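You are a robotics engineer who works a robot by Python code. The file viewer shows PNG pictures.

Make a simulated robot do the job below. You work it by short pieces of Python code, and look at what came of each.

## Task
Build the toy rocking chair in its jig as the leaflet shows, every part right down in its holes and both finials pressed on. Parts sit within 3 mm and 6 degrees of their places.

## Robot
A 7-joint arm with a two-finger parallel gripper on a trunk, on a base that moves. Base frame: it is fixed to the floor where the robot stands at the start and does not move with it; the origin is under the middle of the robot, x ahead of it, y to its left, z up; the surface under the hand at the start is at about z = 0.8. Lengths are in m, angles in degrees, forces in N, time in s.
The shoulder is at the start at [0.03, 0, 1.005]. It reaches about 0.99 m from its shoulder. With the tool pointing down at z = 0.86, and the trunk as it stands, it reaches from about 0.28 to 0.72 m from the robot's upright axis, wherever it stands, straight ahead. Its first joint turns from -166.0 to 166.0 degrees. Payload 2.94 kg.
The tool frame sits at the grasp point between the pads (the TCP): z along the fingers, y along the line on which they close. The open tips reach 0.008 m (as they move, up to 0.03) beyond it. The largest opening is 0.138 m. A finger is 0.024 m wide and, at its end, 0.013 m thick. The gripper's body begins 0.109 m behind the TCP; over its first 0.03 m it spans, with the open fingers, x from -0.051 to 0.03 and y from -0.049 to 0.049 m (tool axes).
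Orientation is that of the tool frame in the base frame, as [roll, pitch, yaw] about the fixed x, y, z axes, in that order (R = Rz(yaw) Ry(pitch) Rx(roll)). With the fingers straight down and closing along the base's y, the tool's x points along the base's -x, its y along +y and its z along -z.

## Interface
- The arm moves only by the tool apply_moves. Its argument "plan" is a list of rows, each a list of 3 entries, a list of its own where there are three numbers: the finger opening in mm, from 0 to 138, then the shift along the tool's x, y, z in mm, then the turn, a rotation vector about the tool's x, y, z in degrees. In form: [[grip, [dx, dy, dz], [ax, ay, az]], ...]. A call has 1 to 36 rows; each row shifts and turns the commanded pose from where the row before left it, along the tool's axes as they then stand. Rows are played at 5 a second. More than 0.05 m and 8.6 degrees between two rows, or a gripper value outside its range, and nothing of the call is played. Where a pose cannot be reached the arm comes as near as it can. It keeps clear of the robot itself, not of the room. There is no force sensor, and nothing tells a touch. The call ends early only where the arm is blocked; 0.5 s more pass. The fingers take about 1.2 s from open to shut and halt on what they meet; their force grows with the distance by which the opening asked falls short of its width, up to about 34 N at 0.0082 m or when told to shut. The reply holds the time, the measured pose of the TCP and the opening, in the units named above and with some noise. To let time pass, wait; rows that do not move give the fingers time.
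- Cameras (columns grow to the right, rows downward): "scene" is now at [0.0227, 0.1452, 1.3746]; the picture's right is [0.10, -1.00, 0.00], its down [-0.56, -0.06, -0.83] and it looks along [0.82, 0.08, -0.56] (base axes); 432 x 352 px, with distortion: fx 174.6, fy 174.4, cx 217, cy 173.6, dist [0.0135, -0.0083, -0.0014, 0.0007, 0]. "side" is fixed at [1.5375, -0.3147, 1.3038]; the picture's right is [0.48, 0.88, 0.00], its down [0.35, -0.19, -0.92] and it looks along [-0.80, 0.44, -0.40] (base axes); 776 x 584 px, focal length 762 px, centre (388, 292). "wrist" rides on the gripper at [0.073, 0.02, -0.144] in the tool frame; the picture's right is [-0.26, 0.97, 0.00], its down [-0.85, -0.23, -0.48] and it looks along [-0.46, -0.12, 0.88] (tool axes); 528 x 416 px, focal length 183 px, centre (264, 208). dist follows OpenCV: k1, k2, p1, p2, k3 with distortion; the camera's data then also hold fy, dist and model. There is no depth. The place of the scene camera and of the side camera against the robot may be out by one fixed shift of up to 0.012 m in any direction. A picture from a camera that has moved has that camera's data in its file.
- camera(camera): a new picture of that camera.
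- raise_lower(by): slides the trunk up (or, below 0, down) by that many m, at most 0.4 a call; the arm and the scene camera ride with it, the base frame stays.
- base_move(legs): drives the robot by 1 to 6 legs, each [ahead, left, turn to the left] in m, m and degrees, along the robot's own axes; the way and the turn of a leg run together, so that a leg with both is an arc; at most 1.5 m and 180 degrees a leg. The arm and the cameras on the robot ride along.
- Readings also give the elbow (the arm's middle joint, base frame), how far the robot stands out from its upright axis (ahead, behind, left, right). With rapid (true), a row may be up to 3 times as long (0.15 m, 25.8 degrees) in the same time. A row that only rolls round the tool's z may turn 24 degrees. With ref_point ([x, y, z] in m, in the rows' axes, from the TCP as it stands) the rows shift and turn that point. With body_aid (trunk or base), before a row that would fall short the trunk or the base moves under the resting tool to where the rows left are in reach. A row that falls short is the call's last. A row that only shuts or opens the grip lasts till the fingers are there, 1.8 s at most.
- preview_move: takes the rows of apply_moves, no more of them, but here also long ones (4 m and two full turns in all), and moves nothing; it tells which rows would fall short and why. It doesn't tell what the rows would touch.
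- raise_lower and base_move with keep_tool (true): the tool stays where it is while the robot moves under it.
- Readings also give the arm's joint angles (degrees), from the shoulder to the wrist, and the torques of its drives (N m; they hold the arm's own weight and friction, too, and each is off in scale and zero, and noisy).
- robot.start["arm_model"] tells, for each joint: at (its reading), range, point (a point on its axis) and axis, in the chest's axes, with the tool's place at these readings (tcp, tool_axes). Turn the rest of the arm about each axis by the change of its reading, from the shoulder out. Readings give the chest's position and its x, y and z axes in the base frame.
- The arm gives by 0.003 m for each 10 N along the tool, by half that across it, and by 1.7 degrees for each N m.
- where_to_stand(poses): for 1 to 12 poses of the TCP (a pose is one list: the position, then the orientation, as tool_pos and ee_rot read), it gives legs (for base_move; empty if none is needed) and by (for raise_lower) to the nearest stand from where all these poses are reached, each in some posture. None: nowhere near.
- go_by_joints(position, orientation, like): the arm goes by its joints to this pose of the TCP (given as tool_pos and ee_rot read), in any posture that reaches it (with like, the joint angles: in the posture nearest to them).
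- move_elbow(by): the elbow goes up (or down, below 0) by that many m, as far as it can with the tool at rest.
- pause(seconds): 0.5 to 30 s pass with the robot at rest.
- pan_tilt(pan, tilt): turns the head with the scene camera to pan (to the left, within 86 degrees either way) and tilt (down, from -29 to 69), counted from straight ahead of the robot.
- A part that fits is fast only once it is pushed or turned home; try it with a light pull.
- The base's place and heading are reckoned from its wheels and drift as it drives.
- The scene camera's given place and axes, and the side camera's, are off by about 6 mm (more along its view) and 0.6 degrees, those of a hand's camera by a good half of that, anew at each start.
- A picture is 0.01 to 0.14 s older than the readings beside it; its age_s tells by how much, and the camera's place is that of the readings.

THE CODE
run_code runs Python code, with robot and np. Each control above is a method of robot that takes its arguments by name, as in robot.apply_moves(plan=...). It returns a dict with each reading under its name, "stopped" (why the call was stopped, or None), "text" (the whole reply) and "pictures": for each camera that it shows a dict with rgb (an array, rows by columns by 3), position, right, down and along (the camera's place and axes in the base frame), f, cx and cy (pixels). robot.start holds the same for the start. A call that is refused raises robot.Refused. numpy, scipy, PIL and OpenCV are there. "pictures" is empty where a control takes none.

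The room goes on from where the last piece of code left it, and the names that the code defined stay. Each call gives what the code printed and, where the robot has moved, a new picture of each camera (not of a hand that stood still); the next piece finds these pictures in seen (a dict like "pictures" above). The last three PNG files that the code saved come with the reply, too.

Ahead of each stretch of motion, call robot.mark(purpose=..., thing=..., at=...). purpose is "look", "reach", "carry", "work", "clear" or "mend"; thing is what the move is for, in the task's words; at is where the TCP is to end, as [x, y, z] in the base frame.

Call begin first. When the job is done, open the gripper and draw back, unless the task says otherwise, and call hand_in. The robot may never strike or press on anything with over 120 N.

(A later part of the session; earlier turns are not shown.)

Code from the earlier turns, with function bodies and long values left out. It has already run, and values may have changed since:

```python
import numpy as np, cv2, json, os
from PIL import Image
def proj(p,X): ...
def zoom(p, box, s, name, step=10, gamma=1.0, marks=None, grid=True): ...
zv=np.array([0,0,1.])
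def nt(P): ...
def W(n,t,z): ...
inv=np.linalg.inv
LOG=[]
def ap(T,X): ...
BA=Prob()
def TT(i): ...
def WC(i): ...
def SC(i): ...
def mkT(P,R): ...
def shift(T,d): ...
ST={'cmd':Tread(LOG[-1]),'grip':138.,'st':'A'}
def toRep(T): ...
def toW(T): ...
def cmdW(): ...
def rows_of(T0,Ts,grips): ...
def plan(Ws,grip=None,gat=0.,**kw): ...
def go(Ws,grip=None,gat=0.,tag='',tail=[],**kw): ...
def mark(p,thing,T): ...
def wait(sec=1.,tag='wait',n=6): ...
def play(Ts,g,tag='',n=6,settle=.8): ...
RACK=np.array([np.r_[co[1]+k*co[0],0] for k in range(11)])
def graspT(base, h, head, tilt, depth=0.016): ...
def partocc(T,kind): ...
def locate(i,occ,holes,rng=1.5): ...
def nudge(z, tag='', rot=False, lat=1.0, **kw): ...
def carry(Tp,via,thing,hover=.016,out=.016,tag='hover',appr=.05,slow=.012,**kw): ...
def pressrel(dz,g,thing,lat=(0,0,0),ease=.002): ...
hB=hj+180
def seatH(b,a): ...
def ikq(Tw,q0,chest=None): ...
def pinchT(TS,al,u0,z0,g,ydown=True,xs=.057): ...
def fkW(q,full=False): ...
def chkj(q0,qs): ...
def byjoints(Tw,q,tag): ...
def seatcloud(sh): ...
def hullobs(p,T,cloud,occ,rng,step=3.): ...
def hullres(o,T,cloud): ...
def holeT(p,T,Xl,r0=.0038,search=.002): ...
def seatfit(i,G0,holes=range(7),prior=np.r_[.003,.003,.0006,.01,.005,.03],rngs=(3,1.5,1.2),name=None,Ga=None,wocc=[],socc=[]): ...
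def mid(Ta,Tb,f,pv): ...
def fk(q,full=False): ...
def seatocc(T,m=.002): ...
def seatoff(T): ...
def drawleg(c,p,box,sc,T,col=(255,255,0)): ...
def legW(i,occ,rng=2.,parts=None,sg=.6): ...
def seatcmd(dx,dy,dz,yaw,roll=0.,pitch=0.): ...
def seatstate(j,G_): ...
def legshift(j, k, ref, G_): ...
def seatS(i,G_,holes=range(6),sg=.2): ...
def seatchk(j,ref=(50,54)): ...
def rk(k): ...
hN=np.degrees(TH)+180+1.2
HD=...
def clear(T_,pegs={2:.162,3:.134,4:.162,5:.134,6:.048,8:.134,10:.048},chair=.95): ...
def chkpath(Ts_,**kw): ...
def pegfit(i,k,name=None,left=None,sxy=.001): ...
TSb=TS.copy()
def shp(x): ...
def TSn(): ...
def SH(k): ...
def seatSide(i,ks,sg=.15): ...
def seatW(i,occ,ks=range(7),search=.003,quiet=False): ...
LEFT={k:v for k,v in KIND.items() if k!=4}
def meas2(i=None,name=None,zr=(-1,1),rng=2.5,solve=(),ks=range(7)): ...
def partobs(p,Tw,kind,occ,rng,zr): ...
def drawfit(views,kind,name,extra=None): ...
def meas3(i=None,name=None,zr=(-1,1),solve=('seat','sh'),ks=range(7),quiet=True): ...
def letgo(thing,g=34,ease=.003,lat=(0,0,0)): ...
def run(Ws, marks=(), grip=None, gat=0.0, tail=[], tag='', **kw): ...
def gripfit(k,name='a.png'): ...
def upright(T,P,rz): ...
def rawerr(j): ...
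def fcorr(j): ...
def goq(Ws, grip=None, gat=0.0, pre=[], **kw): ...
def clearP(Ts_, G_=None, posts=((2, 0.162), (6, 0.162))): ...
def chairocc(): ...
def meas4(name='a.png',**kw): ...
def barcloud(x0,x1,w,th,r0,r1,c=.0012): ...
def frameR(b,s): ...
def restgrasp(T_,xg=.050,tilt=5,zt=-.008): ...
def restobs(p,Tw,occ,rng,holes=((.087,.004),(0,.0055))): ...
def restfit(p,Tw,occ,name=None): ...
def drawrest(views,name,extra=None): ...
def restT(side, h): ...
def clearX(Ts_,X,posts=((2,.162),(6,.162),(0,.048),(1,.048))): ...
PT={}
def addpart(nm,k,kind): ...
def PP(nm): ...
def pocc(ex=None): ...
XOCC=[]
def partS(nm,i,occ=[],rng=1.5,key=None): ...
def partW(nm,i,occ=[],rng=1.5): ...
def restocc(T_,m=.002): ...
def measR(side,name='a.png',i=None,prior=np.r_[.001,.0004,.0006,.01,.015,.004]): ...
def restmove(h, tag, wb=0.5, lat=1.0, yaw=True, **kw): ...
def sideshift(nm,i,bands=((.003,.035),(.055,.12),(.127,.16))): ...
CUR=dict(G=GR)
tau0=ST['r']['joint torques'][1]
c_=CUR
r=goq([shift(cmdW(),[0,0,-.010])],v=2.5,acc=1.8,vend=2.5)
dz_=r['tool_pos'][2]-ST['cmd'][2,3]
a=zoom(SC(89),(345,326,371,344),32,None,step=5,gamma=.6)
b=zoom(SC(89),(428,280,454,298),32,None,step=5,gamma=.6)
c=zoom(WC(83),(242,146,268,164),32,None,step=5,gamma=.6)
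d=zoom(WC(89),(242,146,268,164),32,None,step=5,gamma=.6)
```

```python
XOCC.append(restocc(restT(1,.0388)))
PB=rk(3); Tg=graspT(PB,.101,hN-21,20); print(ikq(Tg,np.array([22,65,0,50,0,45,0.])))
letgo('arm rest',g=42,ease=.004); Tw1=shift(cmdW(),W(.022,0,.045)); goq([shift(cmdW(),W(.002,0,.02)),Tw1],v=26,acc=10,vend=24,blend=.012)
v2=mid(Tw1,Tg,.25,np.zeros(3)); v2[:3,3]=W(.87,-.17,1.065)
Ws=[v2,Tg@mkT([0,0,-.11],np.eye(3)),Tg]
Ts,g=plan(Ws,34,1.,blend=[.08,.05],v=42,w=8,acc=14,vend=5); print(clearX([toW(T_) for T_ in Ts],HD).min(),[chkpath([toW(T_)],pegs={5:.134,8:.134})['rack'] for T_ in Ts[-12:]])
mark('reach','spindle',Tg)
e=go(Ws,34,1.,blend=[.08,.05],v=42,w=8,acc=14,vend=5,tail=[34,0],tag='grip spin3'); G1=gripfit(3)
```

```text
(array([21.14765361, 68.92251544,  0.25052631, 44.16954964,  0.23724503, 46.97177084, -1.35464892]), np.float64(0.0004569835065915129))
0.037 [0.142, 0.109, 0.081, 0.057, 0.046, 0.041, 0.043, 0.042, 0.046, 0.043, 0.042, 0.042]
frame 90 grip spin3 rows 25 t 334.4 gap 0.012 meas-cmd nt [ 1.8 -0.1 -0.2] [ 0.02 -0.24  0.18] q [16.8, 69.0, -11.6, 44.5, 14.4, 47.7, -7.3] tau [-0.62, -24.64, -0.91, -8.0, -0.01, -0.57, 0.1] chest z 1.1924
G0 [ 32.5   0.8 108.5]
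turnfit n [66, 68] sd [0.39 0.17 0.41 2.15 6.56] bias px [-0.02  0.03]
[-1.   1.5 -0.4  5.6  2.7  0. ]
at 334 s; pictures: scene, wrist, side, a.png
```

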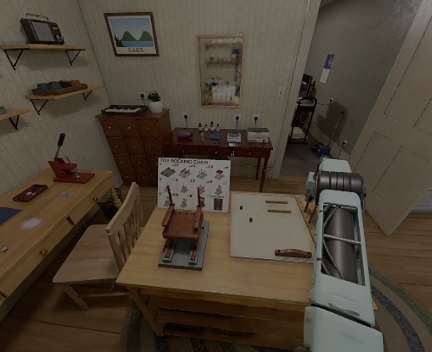

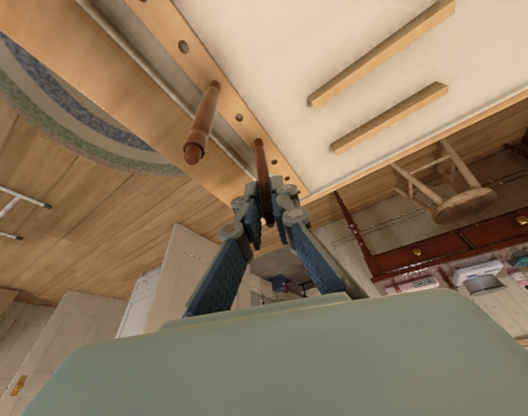

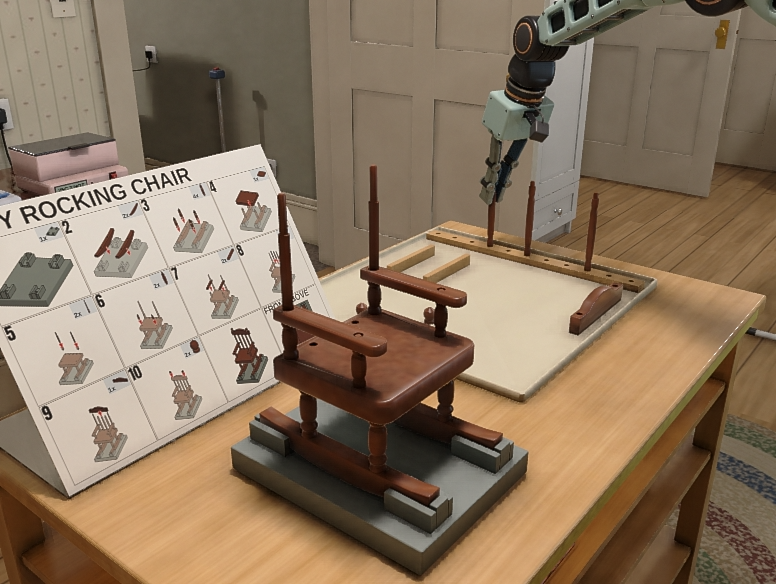

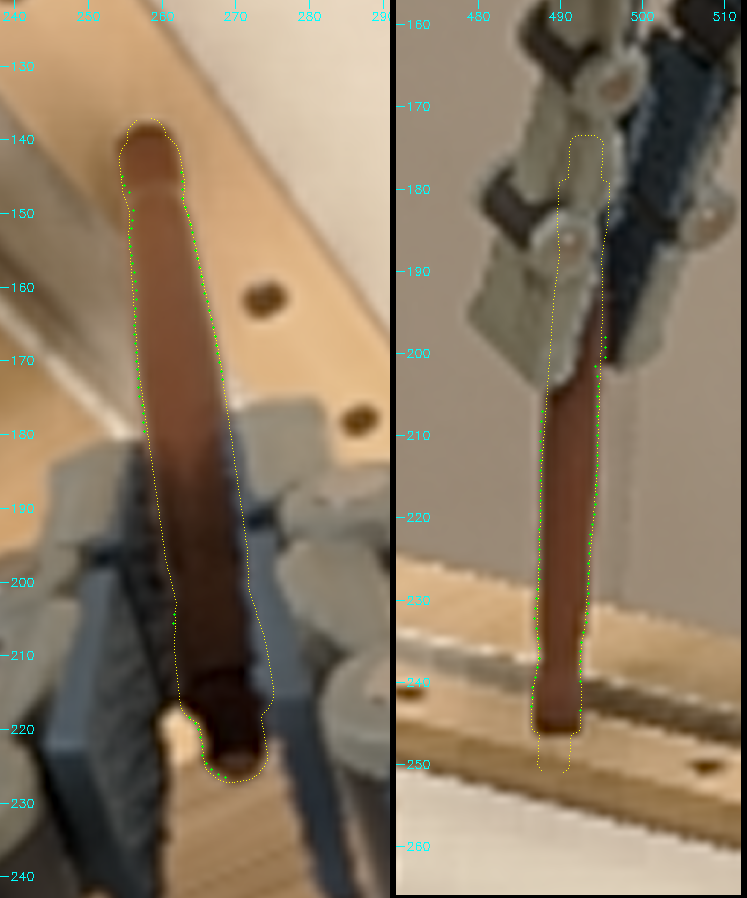

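```python
def spinpath(k,G_,head0,i,hover=.015):
    Tpart=upright(TT(i)@G_,SH(k),hB+90-head0); Tp=Tpart@inv(G_); Tc0=cmdW()
    v1=shift(Tc0,W(.002,-.003,.05)); v3=shift(Tp,W(-.068,.035,.075)); v2=mid(Tc0,v3,.5,np.zeros(3)); v2[:3,:3]=mid(Tc0,Tp,.55,np.zeros(3))[:3,:3]; v2[2,3]=v3[2,3]-.03
    return Tp,[v1,v2,v3]
SP=np.array([(0,0,z) for z in np.linspace(-.01,.134,15)])
Tp,via=spinpath(4,G1,hN-21,90)
fin=via+[shift(Tp,[0,0,.05]),shift(Tp,[0,0,.015])]
Tt_,_=plan(fin,blend=[.02,.12,.04,.025]); q_=np.array(ST['r']['joint angles'])
for T_ in Tt_:
    q_,e_=ikq(toW(T_),q_); print(nt(ap(toW(T_)@G1,[0,0,-.01])).round(3),clearX([toW(T_)],np.vstack([HD,ap(G1,SP)]))[0],chkpath([toW(T_)],pegs={5:.134,8:.134}),q_.round(0),round(e_,1))
```

```text
[0.622 0.26  0.816] 0.462 {'rack': 0.045, 'leaf': 0.379, 'chair': 0.461, 'z': 0.906} [19. 68. -5. 45.  6. 48. -4.] 0.0
[0.623 0.259 0.838] 0.46 {'rack': 0.052, 'leaf': 0.383, 'chair': 0.463, 'z': 0.928} [20. 66. -2. 45.  3. 49. -2.] 0.0
[0.626 0.244 0.863] 0.451 {'rack': 0.053, 'leaf': 0.376, 'chair': 0.458, 'z': 0.953} [20. 62. -0. 49.  2. 50. -4.] 0.0
[0.633 0.21  0.878] 0.434 {'rack': 0.053, 'leaf': 0.346, 'chair': 0.441, 'z': 0.968} [ 19.  57.   1.  55.   3.  48. -11.] 0.0
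[0.639 0.177 0.892] 0.418 {'rack': 0.072, 'leaf': 0.314, 'chair': 0.427, 'z': 0.982} [ 18.  53.   1.  61.   5.  47. -17.] 0.0
[0.646 0.143 0.906] 0.401 {'rack': 0.1, 'leaf': 0.284, 'chair': 0.415, 'z': 0.996} [ 16.  50.   2.  64.   7.  47. -24.] 0.0
[0.653 0.109 0.92 ] 0.381 {'rack': 0.132, 'leaf': 0.257, 'chair': 0.384, 'z': 1.01} [ 15.  47.   2.  67.   9.  48. -30.] 0.0
[0.66  0.076 0.934] 0.358 {'rack': 0.167, 'leaf': 0.234, 'chair': 0.354, 'z': 1.025} [ 13.  45.   2.  69.  11.  49. -36.] 0.0
[0.667 0.042 0.948] 0.33 {'rack': 0.202, 'leaf': 0.216, 'chair': 0.326, 'z': 1.038} [ 11.  43.   1.  70.  13.  51. -41.] 0.0
[0.674 0.007 0.96 ] 0.294 {'rack': 0.239, 'leaf': 0.202, 'chair': 0.298, 'z': 1.051} [  8.  41.   1.  71.  14.  53. -46.] 0.0
[ 0.682 -0.028  0.971] 0.258 {'rack': 0.276, 'leaf': 0.195, 'chair': 0.269, 'z': 1.061} [  6.  40.   1.  71.  16.  55. -51.] 0.0
[ 0.69  -0.065  0.98 ] 0.221 {'rack': 0.301, 'leaf': 0.181, 'chair': 0.241, 'z': 1.07} [  3.  39.   1.  71.  16.  57. -55.] 0.0
[ 0.698 -0.102  0.987] 0.184 {'rack': 0.327, 'leaf': 0.165, 'chair': 0.215, 'z': 1.077} [  0.  39.   1.  71.  17.  59. -59.] 0.0
[ 0.707 -0.141  0.992] 0.148 {'rack': 0.354, 'leaf': 0.159, 'chair': 0.192, 'z': 1.082} [ -3.  39.   1.  69.  18.  61. -62.] 0.0
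[ 0.716 -0.18   0.996] 0.111 {'rack': 0.384, 'leaf': 0.165, 'chair': 0.173, 'z': 1.086} [ -6.  40.   1.  68.  18.  63. -65.] 0.0
[ 0.725 -0.219  1.   ] 0.077 {'rack': 0.417, 'leaf': 0.175, 'chair': 0.159, 'z': 1.09} [ -9.  41.   1.  65.  18.  66. -68.] 0.0
[ 0.734 -0.258  1.004] 0.049 {'rack': 0.452, 'leaf': 0.184, 'chair': 0.15, 'z': 1.094} [-13.  43.   1.  61.  19.  69. -71.] 0.0
[ 0.743 -0.296  1.008] 0.034 {'rack': 0.489, 'leaf': 0.193, 'chair': 0.15, 'z': 1.098} [-16.  45.   1.  56.  19.  72. -73.] 0.0
[ 0.761 -0.327  1.006] 0.024 {'rack': 0.518, 'leaf': 0.206, 'chair': 0.147, 'z': 1.096} [-19.  45.   1.  57.  19.  72. -75.] 0.0
[ 0.791 -0.348  0.996] 0.033 {'rack': 0.534, 'leaf': 0.226, 'chair': 0.137, 'z': 1.086} [-22.  41.   0.  65.  20.  68. -75.] 0.0
[ 0.814 -0.36   0.979] 0.039 {'rack': 0.537, 'leaf': 0.237, 'chair': 0.119, 'z': 1.069} [-24.  39.   0.  72.  20.  63. -75.] 0.0
[ 0.818 -0.361  0.96 ] 0.031 {'rack': 0.531, 'leaf': 0.23, 'chair': 0.1, 'z': 1.05} [-24.  40.   0.  74.  21.  60. -76.] 0.0
[ 0.818 -0.361  0.951] 0.03 {'rack': 0.528, 'leaf': 0.226, 'chair': 0.092, 'z': 1.041} [-24.  40.   0.  75.  21.  59. -76.] 0.0
at 334 s; pictures: none, as the robot has not moved
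```

```python
BIAS=W(.0006,0.0003,.0005)
e=carry(Tp,via,'spindle',hover=.015,appr=.035,slow=.01,blend=[.02,.12,.04,.025])
LEFT.pop(3); ONS=[(PP(nm),PT[nm][1]) for nm in PT]
def meas5(name='a.png',**kw):
    i=len(LOG)-1; c=CUR; c['occ']=list(XOCC); po=partocc(TT(i)@c['G'],c['kind'])
    locate(i,chairocc()+XOCC+[po],[],rng=2.5)
    for rng in (2.,1.3): n_=[partW(nm,i,[po],rng) for nm in PT]; BA.solve(['f%d'%i])
    print('parts',n_); meas3(name=name,**{**dict(solve=()),**kw})
CUR=dict(G=G1,kind='spin',k=4); meas5(quiet=False)
print({nm:sideshift(nm,90) for nm in PT})
```

```text
frame 91 hover rows 30 t 341.5 gap 0.012 meas-cmd nt [1.6 2.  1.7] [-0.14 -0.13 -0.17] q [-10.7, 41.5, 22.0, 75.1, 4.1, 57.0, -65.6] tau [-0.81, -19.9, 3.22, -7.28, 0.41, -0.26, 0.05] chest z 1.1927
parts [0, 127, 14, 3]
f [ 1.1 -0.7  0.1  1.4 -0.5 -1.2] [] n 24 149 slip [ 1.5 -0.8  0.3 -5.5 -0.9 -0. ] seat [-1.2  1.  -0.9 -0.3 -0.6 -1.4] [86.98 63.97]
tip-hole nt mm [1.21 3.94 6.07] axis deg [-0.36  0.13]
{'P2': [-0.27, -0.43, -0.53], 'P6': [-0.4, -0.45, -0.63], 'A0': [-0.44, None, None], 'A1': [-0.1, None, None]}
at 342 s; pictures: scene, wrist, side, a.png
```

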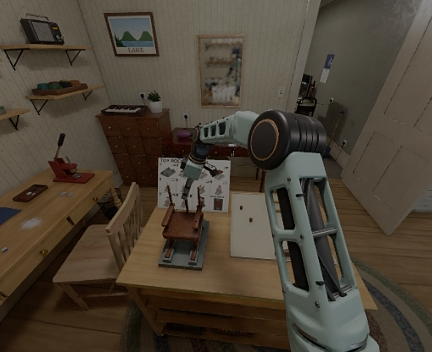

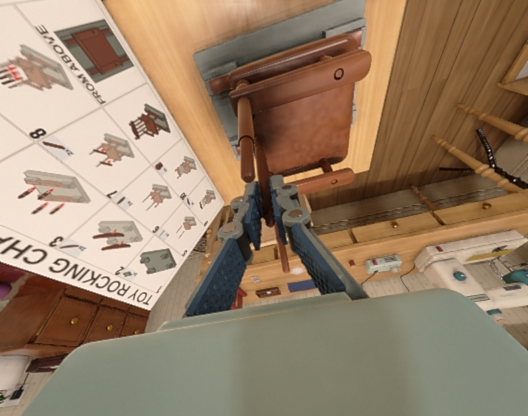

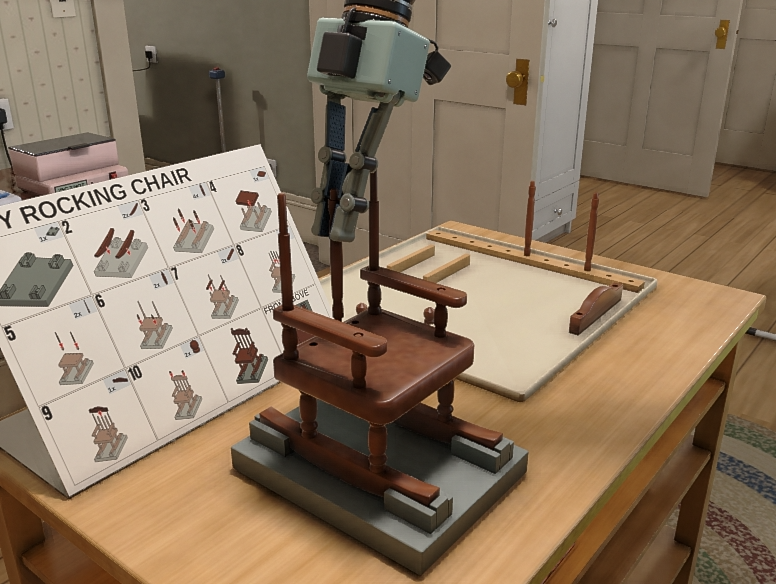

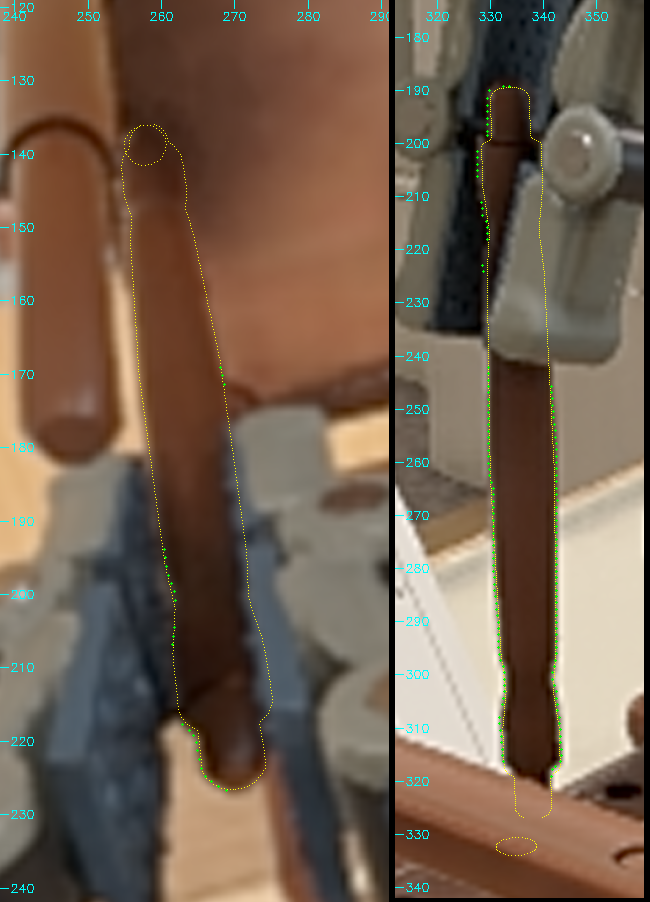

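```python
def latdir(P):
    d=P-SC(len(LOG)-1)['position']; l=np.cross(d,zv); return l/np.linalg.norm(l), (d@np.array(SC(len(LOG)-1)['along']))/762
def chairshift(d):
    global TSb,ONS
    TSb=shift(TSb,d)
    for nm in PT: PT[nm]=(shift(PT[nm][0],d),)+PT[nm][1:]
    ONS=[(PP(nm),PT[nm][1]) for nm in PT]
for k_ in [k for k in BA.f if (isinstance(k,tuple) and k[0] in ('sw','pw','ps','pp')) or k=='seatS']: BA.f.pop(k_)
l_,sc_=latdir(SH(4)); print(nt(l_),sc_); chairshift(l_*sc_*-.33)
print({nm:sideshift(nm,90) for nm in PT})
meas5()
p=WC(91); im=np.clip((p['rgbf']-p['rgbf'][110:175,235:285].min((0,1)))*3.2,0,255); pe=dict(p); pe['rgbf']=im
zoom(pe,(225,90,300,185),11,'b.png',gamma=.9,marks=proj(p,np.array([SH(k) for k in (3,4,5)])));
```

```text
[ 0.72657524  0.68708691 -0.        ] 0.00102975385110652
{'P2': [0.09, -0.06, -0.15], 'P6': [-0.09, -0.13, -0.29], 'A0': [-0.06, None, None], 'A1': [0.21, None, None]}
parts [0, 123, 14, 3]
f [ 1.1 -0.8  0.   1.1 -0.5 -1.1] [] n 24 152 slip [ 1.6 -0.8  0.3 -5.7 -0.8 -0. ] seat [-1.2  1.  -0.9 -0.3 -0.6 -1.4] [86.98 63.97]
tip-hole nt mm [1.37 4.28 6.14] axis deg [-0.38  0.13]
at 342 s; pictures: a.png, b.png
```

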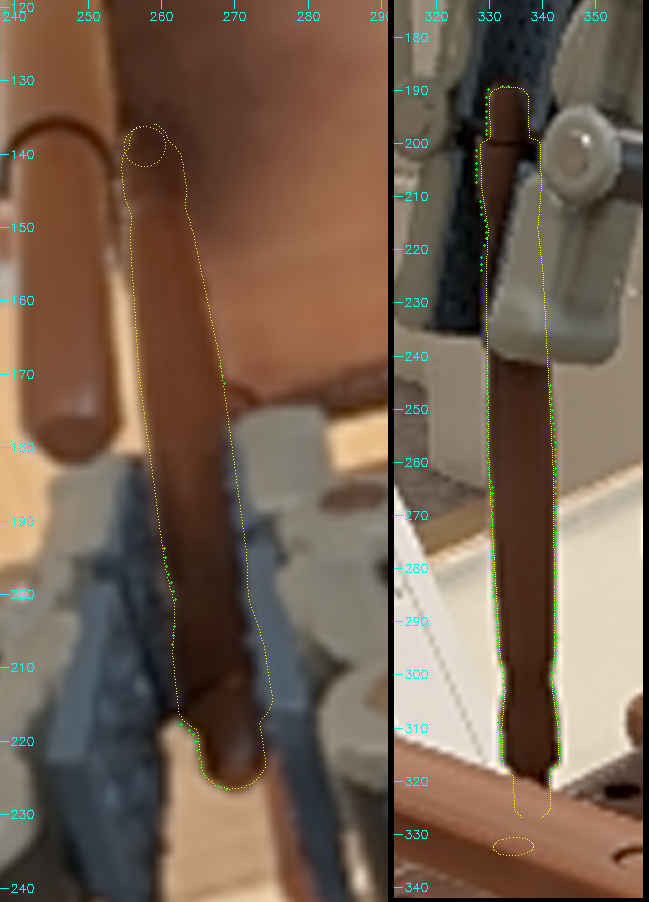

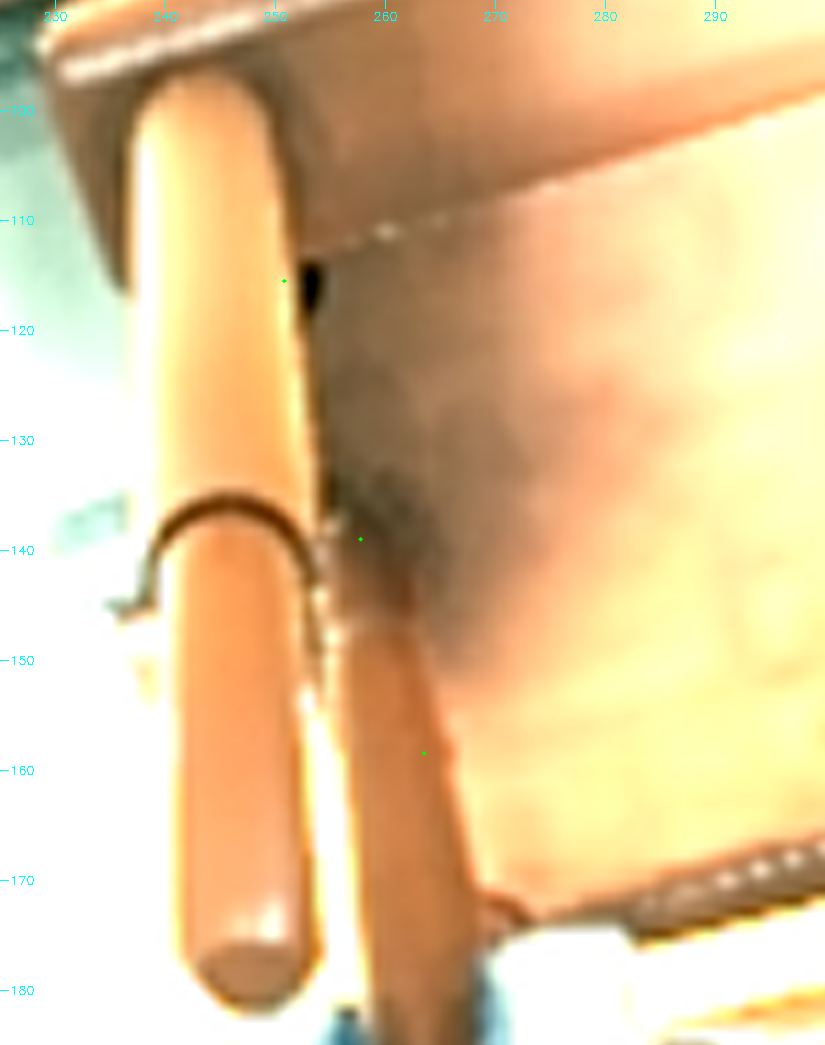

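```python
e=nudge(.002,'spin3 low',lat=.9); meas5()
```

```text
frame 92 spin3 low rows 3 t 343.3 gap 0.012 meas-cmd nt [1.2 1.3 1.5] [-0.12 -0.09 -0.18] q [-11.3, 42.3, 21.9, 74.4, 3.9, 56.8, -65.3] tau [-0.36, -19.82, 3.07, -7.19, 0.44, -0.3, 0.03] chest z 1.1927
parts [0, 108, 15, 2]
f [ 1.  -0.8  0.   0.8 -0.3 -0.8] [] n 23 137 slip [ 1.5 -0.9  0.3 -6.2 -0.1 -0. ] seat [-1.2  1.  -0.9 -0.3 -0.6 -1.4] [86.98 63.97]
tip-hole nt mm [-0.08 -0.53  1.76] axis deg [-0.39  0.15]
at 343 s; pictures: scene, wrist, side, a.png
```

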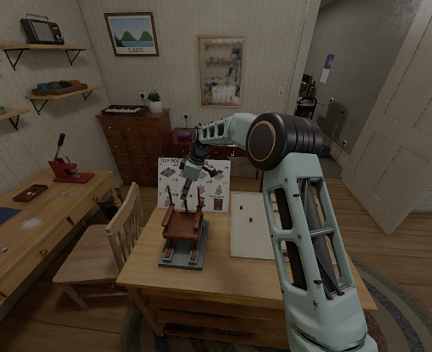

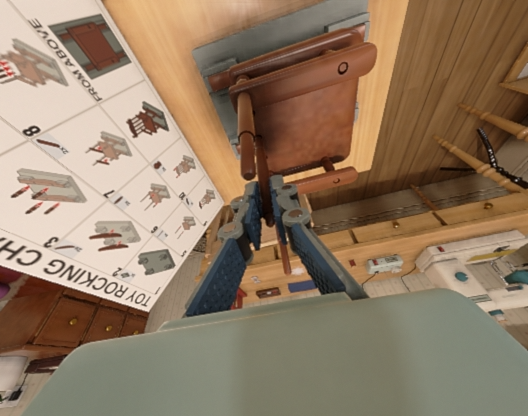

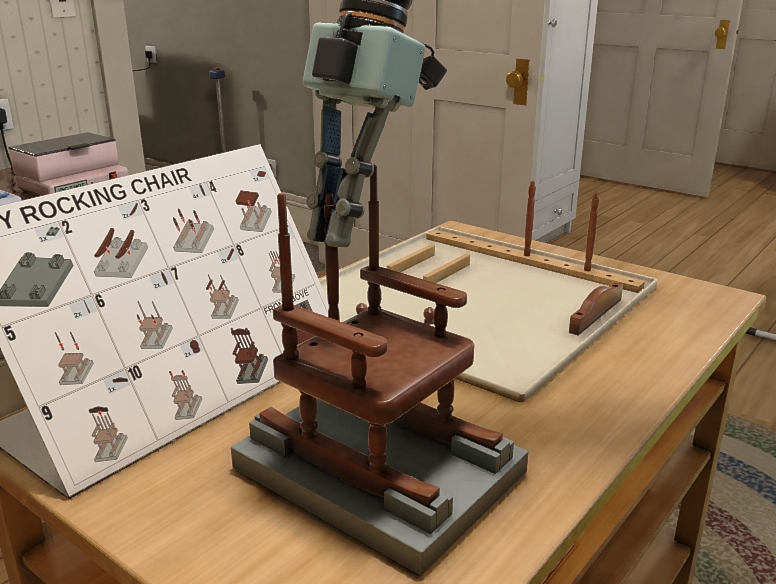

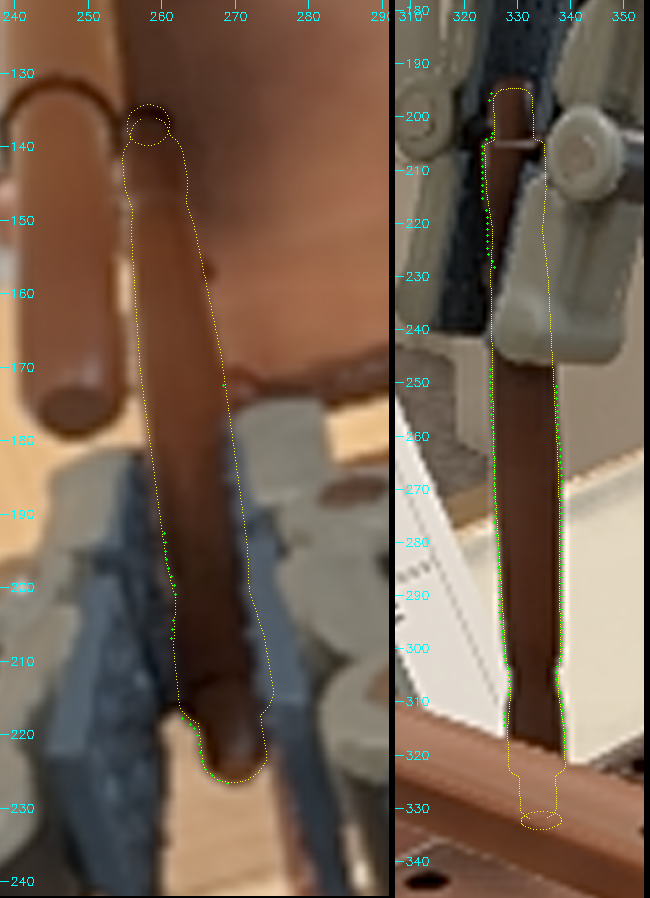

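```python
def insert2(thing,z=-.0115,lat=.8,tag='insert'):
    d=CUR['d']; mark('work',thing,shift(cmdW(),[0,0,z-d[2]])); tau0=ST['r']['joint torques'][1]; e0=rawerr(len(LOG)-1)[2]
    Tl=toRep(shift(cmdW(),[-d[0]*lat,-d[1]*lat,0])); h1=d[2]+.0045
    Ts=[shift(Tl,[0,0,-s_]) for s_ in (.0006,.0016,(.0016+h1)/2,h1)]
    r=robot.apply_moves(plan=rows_of(ST['cmd'],Ts,[ST['grip']]*4)); ST['cmd']=Ts[-1]; dz_=r['tool_pos'][2]-Ts[-1][2,3]-e0; dt_=r['joint torques'][1]-tau0
    print('half: z err',round(dz_*1000,1),'dtau',round(dt_,2))
    if dt_>1.6 or dz_>.0025: print('BLOCKED'); return wait(.5,'blocked')
    rem=d[2]-z-h1; Ts=[shift(Ts[-1],[0,0,-rem*f]) for f in (.35,.7,1)]
    return play(Ts,[ST['grip']]*3,tag)
e=insert2('spindle'); meas5(zr=(.001,1))
```

```text
half: z err 0.8 dtau 0.34
frame 93 insert rows 3 t 346.1 gap 0.012 meas-cmd nt [1.2 1.5 1.9] [-0.12 -0.19 -0.31] q [-11.3, 43.2, 21.9, 75.0, 3.8, 55.5, -65.6] tau [-0.47, -19.13, 3.1, -7.35, 0.33, -0.39, 0.06] chest z 1.1927
parts [0, 141, 14, 3]
f [ 0.2 -0.5  0.   1.4  0.2 -1.3] [] n 11 120 slip [ 1.3 -0.8  0.1 -6.1 -1.7  0. ] seat [-1.2  1.  -0.9 -0.3 -0.6 -1.4] [86.98 63.97]
tip-hole nt mm [  0.18  -0.71 -11.04] axis deg [-0.45  0.03]
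at 346 s; pictures: scene, wrist, side, a.png
```

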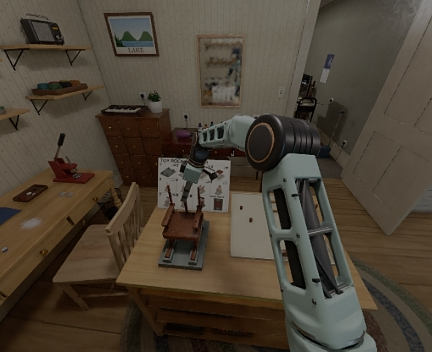

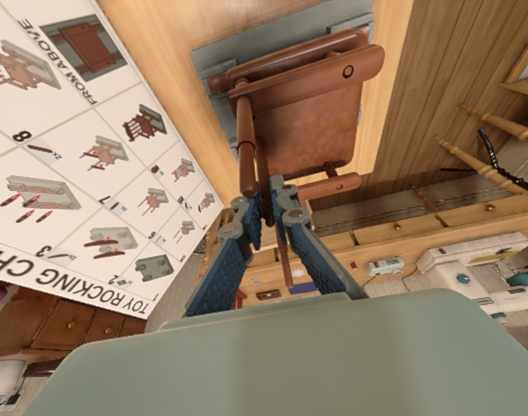

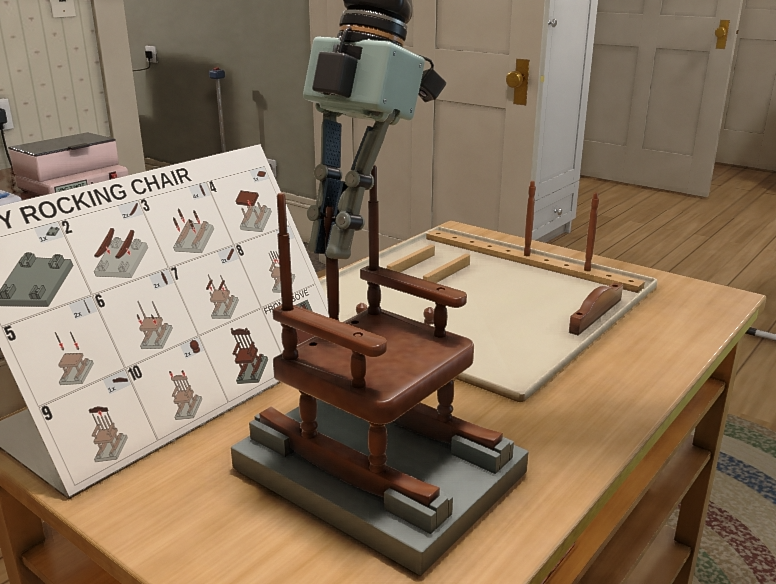

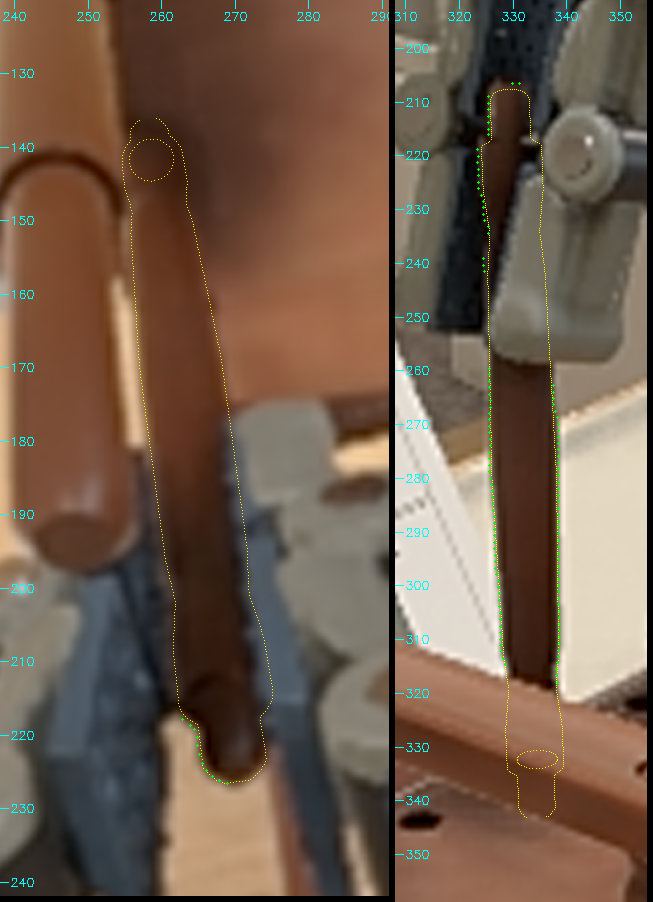

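```python
pressrel(.002,34,'spindle',ease=.0005)
addpart('S4',4,'spin'); BA.f.pop(('pp','S4')); ONS=[(PP(nm),PT[nm][1]) for nm in PT]
PB=rk(5); Tg=graspT(PB,.101,hN-23,7); print(ikq(Tg,np.array([22,65,0,50,0,45,0.])))
Tw1=cmdW()@mkT([0,0,-.105],np.eye(3)); goq([Tw1],v=32,acc=10,vend=24)
v2=mid(Tw1,Tg,.3,np.zeros(3)); v2[:3,3]=W(.77,-.17,1.17)
Ws=[v2,Tg@mkT([0,0,-.1],np.eye(3)),Tg]
Ts,g=plan(Ws,blend=[.08,.05],v=42,w=8,acc=14,vend=5); print(clearX([toW(T_) for T_ in Ts],HD)[:6],[chkpath([toW(T_)],pegs={8:.134})['rack'] for T_ in Ts[-5:]])
mark('reach','spindle',Tg)
e=go(Ws,blend=[.08,.05],v=42,w=8,acc=14,vend=5,tail=[34,0],tag='grip spin5'); G1=gripfit(5)
print({nm:sideshift(nm,len(LOG)-1,((.003,.035),(.055,.12),(.125,.16))) for nm in PT})
```

```text
press tau [-0.21, -18.25, 2.5, -6.3, 0.11, -0.28, 0.04] z err 5.1
(array([23.39004797, 65.62733008,  0.06231791, 48.00953884,  0.16568307, 59.40236006, -1.56435015]), np.float64(0.0006796799271018975))
[0.021 0.02  0.034 0.046 0.074 0.107] [0.085, 0.085, 0.087, 0.081, 0.078]
frame 94 grip spin5 rows 25 t 355.6 gap 0.0121 meas-cmd nt [2.5 0.4 0.6] [-0.19  0.09 -0.12] q [18.8, 65.5, -11.5, 49.2, 12.5, 59.3, -6.8] tau [-0.24, -24.19, -1.24, -7.56, 0.03, -0.27, 0.06] chest z 1.1935
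G0 [ 10.3   1.  114.1]
turnfit n [43, 69] sd [0.4  0.23 0.44 2.48 4.84] bias px [-0.15  0.11]
[-0.6  0.9 -0.  -5.7  6.   0. ]
{'P2': [-0.07, -0.19, -0.29], 'P6': [-0.16, -0.18, -0.34], 'A0': [-0.29, None, None], 'A1': [0.07, None, None], 'S4': [-0.34, -0.25, -0.09]}
at 356 s; pictures: scene, wrist, side, a.png
```

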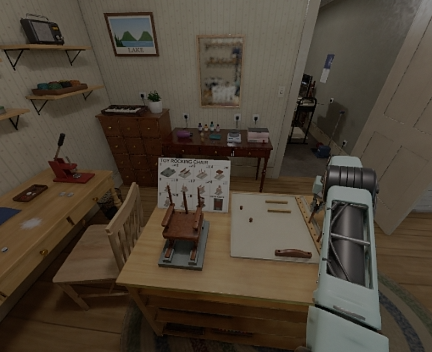

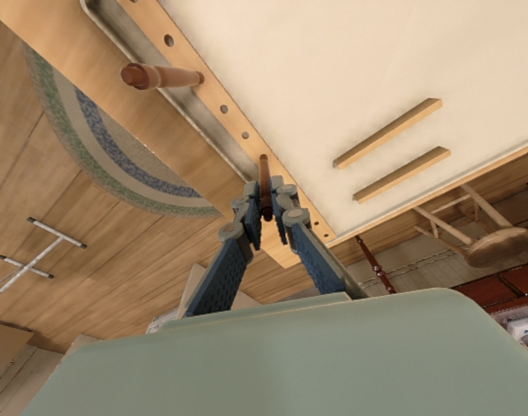

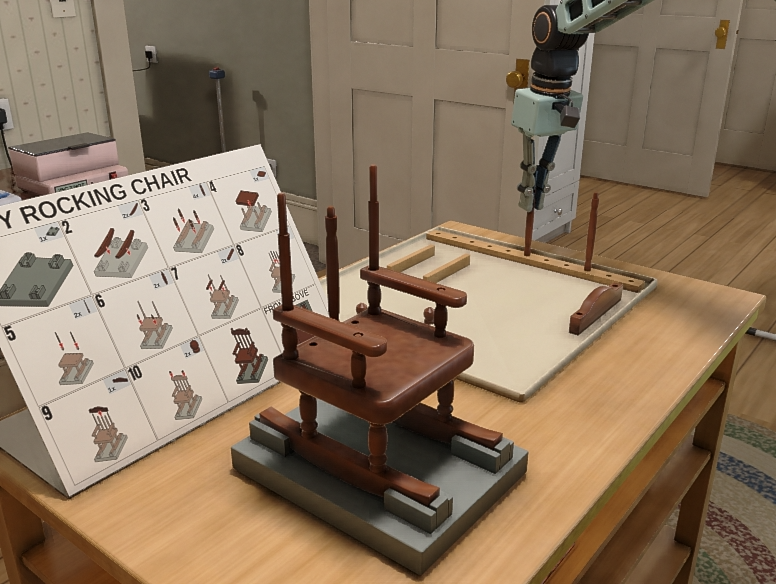

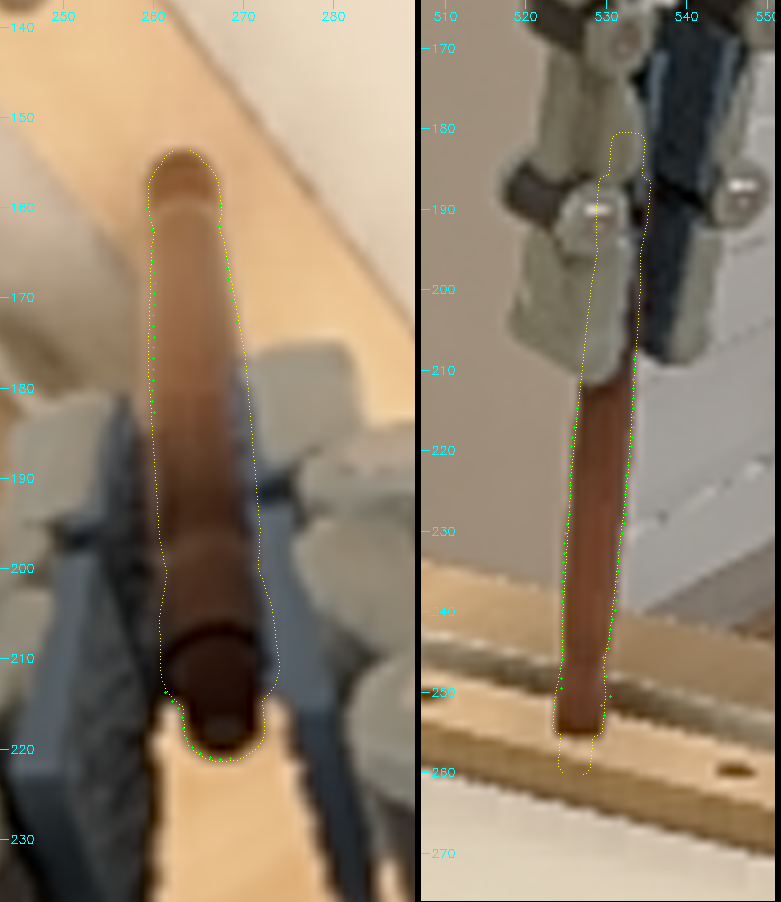

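```python
l_,sc_=latdir(SH(4)); chairshift(l_*sc_*-.12)
HF=np.array([(x,y,z) for x in (-.0155,0,.0155) for y in (-.027,-.013,0,.013,.027) for z in np.arange(.029,-.11,-.012)]+[(x,y,z) for x in (-.051,0,.05,.095) for y in (-.049,0,.049) for z in (-.11,-.145)])
def spinpathF(k,G_,head0,i):
    Tpart=upright(TT(i)@G_,SH(k),hB+90-head0); Tp=Tpart@inv(G_); Tc0=cmdW()
    v1=shift(Tc0,W(.002,-.003,.05)); v3=shift(Tp,W(.065,.005,.088)); v2=mid(Tc0,Tp,.75,np.zeros(3)); v2[:3,3]=W(.885,-.16,v3[2,3])
    return Tp,[v1,v2,v3]
Tp,via=spinpathF(3,G1,hN-23,94)
fin=via+[shift(Tp,[0,0,.065]),shift(Tp,[0,0,.015])]
Tt_,_=plan(fin,blend=[.02,.12,.035,.02],v=36); q_=np.array(ST['r']['joint angles']); PS=((2,.162),(6,.162),(4,.134))
for T_ in Tt_:
    q_,e_=ikq(toW(T_),q_); print(nt(ap(toW(T_)@G1,[0,0,-.01])).round(3),clearX([toW(T_)],np.vstack([HF,ap(G1,SP)]),PS)[0],chkpath([toW(T_)],pegs={8:.134})['rack'],round(float(np.min(np.linalg.norm(ap(toW(T_)@G1,SP)[:,:2]-RACK[8][:2],axis=1))),3),q_.round(0),round(e_,1))
```

```text
[0.698 0.261 0.815] 0.471 0.086 0.115 [22. 65. -4. 48.  5. 60. -3.] 0.0
[0.699 0.26  0.837] 0.47 0.087 0.114 [23. 63. -2. 49.  2. 62. -2.] 0.0
[0.706 0.245 0.862] 0.459 0.082 0.109 [22. 58. -0. 53.  1. 61. -4.] 0.0
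[0.719 0.214 0.875] 0.438 0.074 0.106 [21. 53.  0. 62.  1. 58. -8.] 0.0
[0.732 0.183 0.887] 0.419 0.08 0.114 [ 19.  48.   1.  69.   1.  56. -12.] 0.0
[0.745 0.152 0.899] 0.4 0.098 0.13 [ 17.  43.   1.  75.   1.  55. -17.] 0.0
[0.759 0.121 0.912] 0.375 0.122 0.152 [ 15.  39.   1.  80.   2.  54. -21.] 0.0
[0.772 0.09  0.924] 0.344 0.151 0.178 [ 13.  36.   1.  85.   3.  53. -25.] 0.0
[0.785 0.059 0.936] 0.31 0.181 0.206 [ 10.  32.   1.  88.   3.  53. -29.] 0.0
[0.799 0.028 0.949] 0.28 0.213 0.236 [  8.  29.   1.  91.   4.  54. -33.] 0.0
[ 0.813 -0.003  0.961] 0.252 0.247 0.266 [  5.  26.   1.  94.   4.  54. -36.] 0.0
[ 0.826 -0.034  0.973] 0.229 0.281 0.297 [  1.  24.   1.  96.   4.  55. -39.] 0.0
[ 0.84  -0.065  0.985] 0.205 0.315 0.329 [ -2.  21.   1.  97.   5.  56. -42.] 0.0
[ 0.852 -0.096  0.997] 0.178 0.351 0.361 [ -5.  20.   1.  98.   5.  58. -45.] 0.0
[ 0.863 -0.128  1.006] 0.153 0.386 0.394 [ -9.  18.   1.  98.   5.  59. -47.] 0.0
[ 0.871 -0.161  1.014] 0.13 0.422 0.428 [-13.  18.   1.  97.   5.  60. -49.] 0.0
[ 0.877 -0.195  1.019] 0.104 0.449 0.462 [-17.  19.   1.  95.   5.  62. -50.] 0.0
[ 0.881 -0.229  1.023] 0.073 0.477 0.496 [-20.  20.   1.  92.   5.  63. -51.] 0.0
[ 0.883 -0.264  1.024] 0.046 0.506 0.531 [-24.  22.   1.  89.   5.  64. -52.] 0.0
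[ 0.883 -0.299  1.025] 0.041 0.536 0.567 [-27.  25.   1.  85.   5.  66. -53.] 0.0
[ 0.883 -0.335  1.025] 0.046 0.567 0.602 [-31.  28.   1.  80.   5.  68. -54.] 0.0
[ 0.881 -0.369  1.024] 0.054 0.598 0.635 [-33.  32.   1.  74.   5.  70. -55.] 0.0
[ 0.864 -0.388  1.018] 0.03 0.613 0.653 [-34.  37.   0.  67.   5.  73. -57.] 0.0
[ 0.833 -0.392  1.007] 0.018 0.612 0.656 [-33.  43.   0.  58.   6.  75. -58.] 0.0
[ 0.818 -0.394  0.982] 0.016 0.602 0.657 [-32.  46.   0.  56.   6.  74. -59.] 0.0
[ 0.818 -0.394  0.96 ] 0.014 0.593 0.657 [-32.  47.   0.  58.   6.  71. -60.] 0.0
[ 0.818 -0.394  0.952] 0.012 0.59 0.657 [-32.  47.   0.  59.   6.  70. -60.] 0.0
at 356 s; pictures: none, as the robot has not moved
```

```python
BIAS=W(.0012,0.0012,.001)
via[2]=shift(via[2],W(0,-.003,0))
e=carry(Tp,via,'spindle',hover=.015,appr=.05,slow=.012,blend=[.02,.12,.03,.02],v=36,vend=8)
LEFT.pop(5); CUR=dict(G=G1,kind='spin',k=3); meas5(quiet=False)
```

```text
frame 95 hover rows 34 t 363.7 gap 0.0118 meas-cmd nt [0.6 0.6 1.4] [ 0.01  0.02 -0.17] q [-23.7, 48.4, 17.6, 59.0, -8.2, 70.2, -52.4] tau [-0.62, -21.33, 2.27, -7.65, 0.14, -0.17, 0.0] chest z 1.1932
parts [0, 30, 6, 10, 55]
  hole 5 [-0.  -0.1] d 7.9 0.07
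f [ 0.7 -0.3  0.2  0.5  0.1 -0.2] [5] n 18 113 slip [ 1.1 -0.1  0.  -0.2 -5.9 -0. ] seat [-1.2  1.  -0.9 -0.3 -0.6 -1.4] [86.98 63.97]
tip-hole nt mm [-0.95  1.29  5.14] axis deg [ 0.03 -0.35]
at 364 s; pictures: scene, wrist, side, a.png
```

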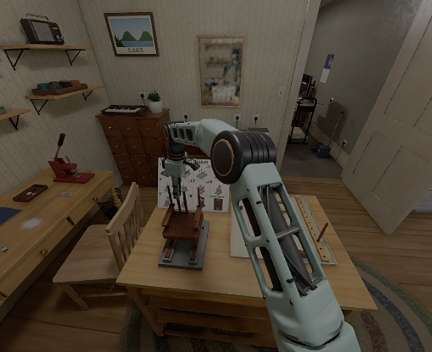

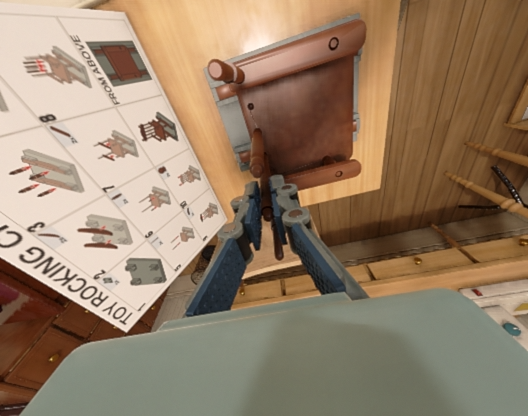

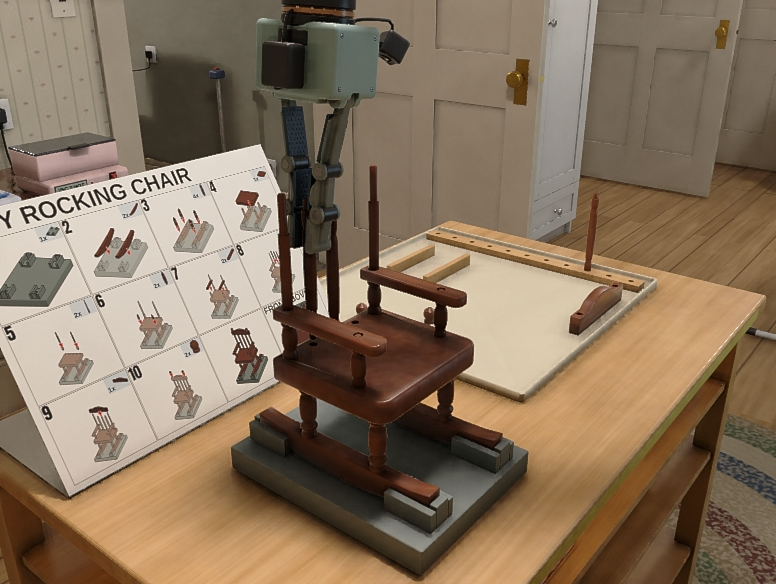

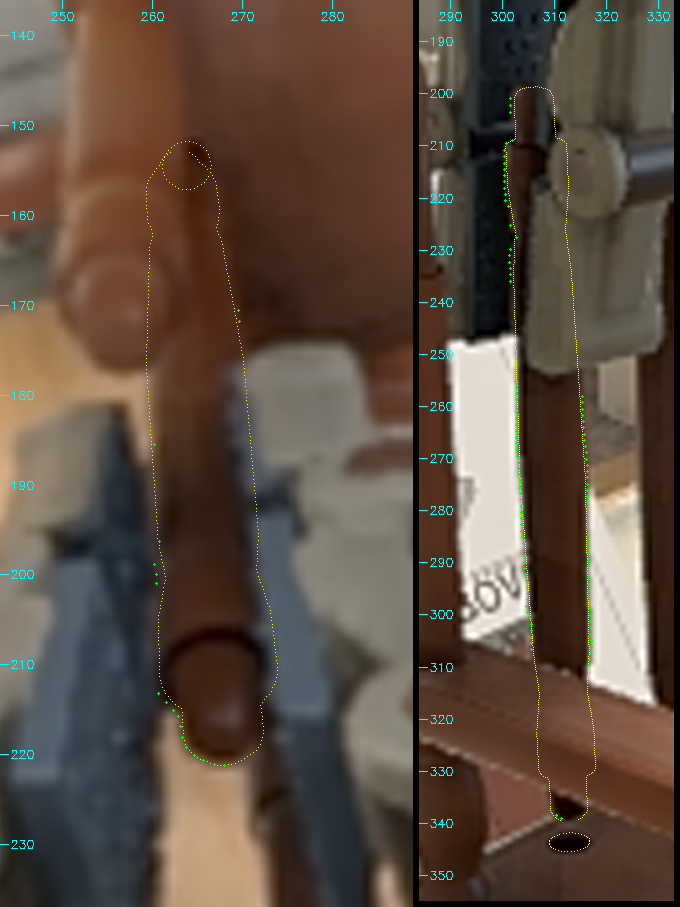

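```python
e=nudge(.002,'spin5 low',lat=.85); meas5(quiet=False)
zoom(SC(len(LOG)-1),(298,326,328,352),30,'b.png',step=5,gamma=.55);
```

```text
frame 96 spin5 low rows 2 t 365.1 gap 0.0118 meas-cmd nt [0.8 0.9 0.5] [-0.02  0.15 -0.06] q [-23.8, 48.6, 17.6, 59.0, -8.3, 69.8, -52.2] tau [-0.82, -21.5, 2.03, -7.6, 0.09, -0.16, 0.06] chest z 1.1932
parts [0, 44, 5, 10, 48]
  hole 5 [ 0.2 -0. ] d 8.1 0.07
f [ 0.3 -0.5 -0.1  1.3 -0.4  0.3] [5] n 20 110 slip [ 0.7 -0.  -0.3 -0.6 -7.3 -0. ] seat [-1.2  1.  -0.9 -0.3 -0.6 -1.4] [86.98 63.97]
tip-hole nt mm [-0.53 -0.46  1.13] axis deg [ 0.18 -0.37]
at 365 s; pictures: scene, wrist, side, a.png, b.png
```

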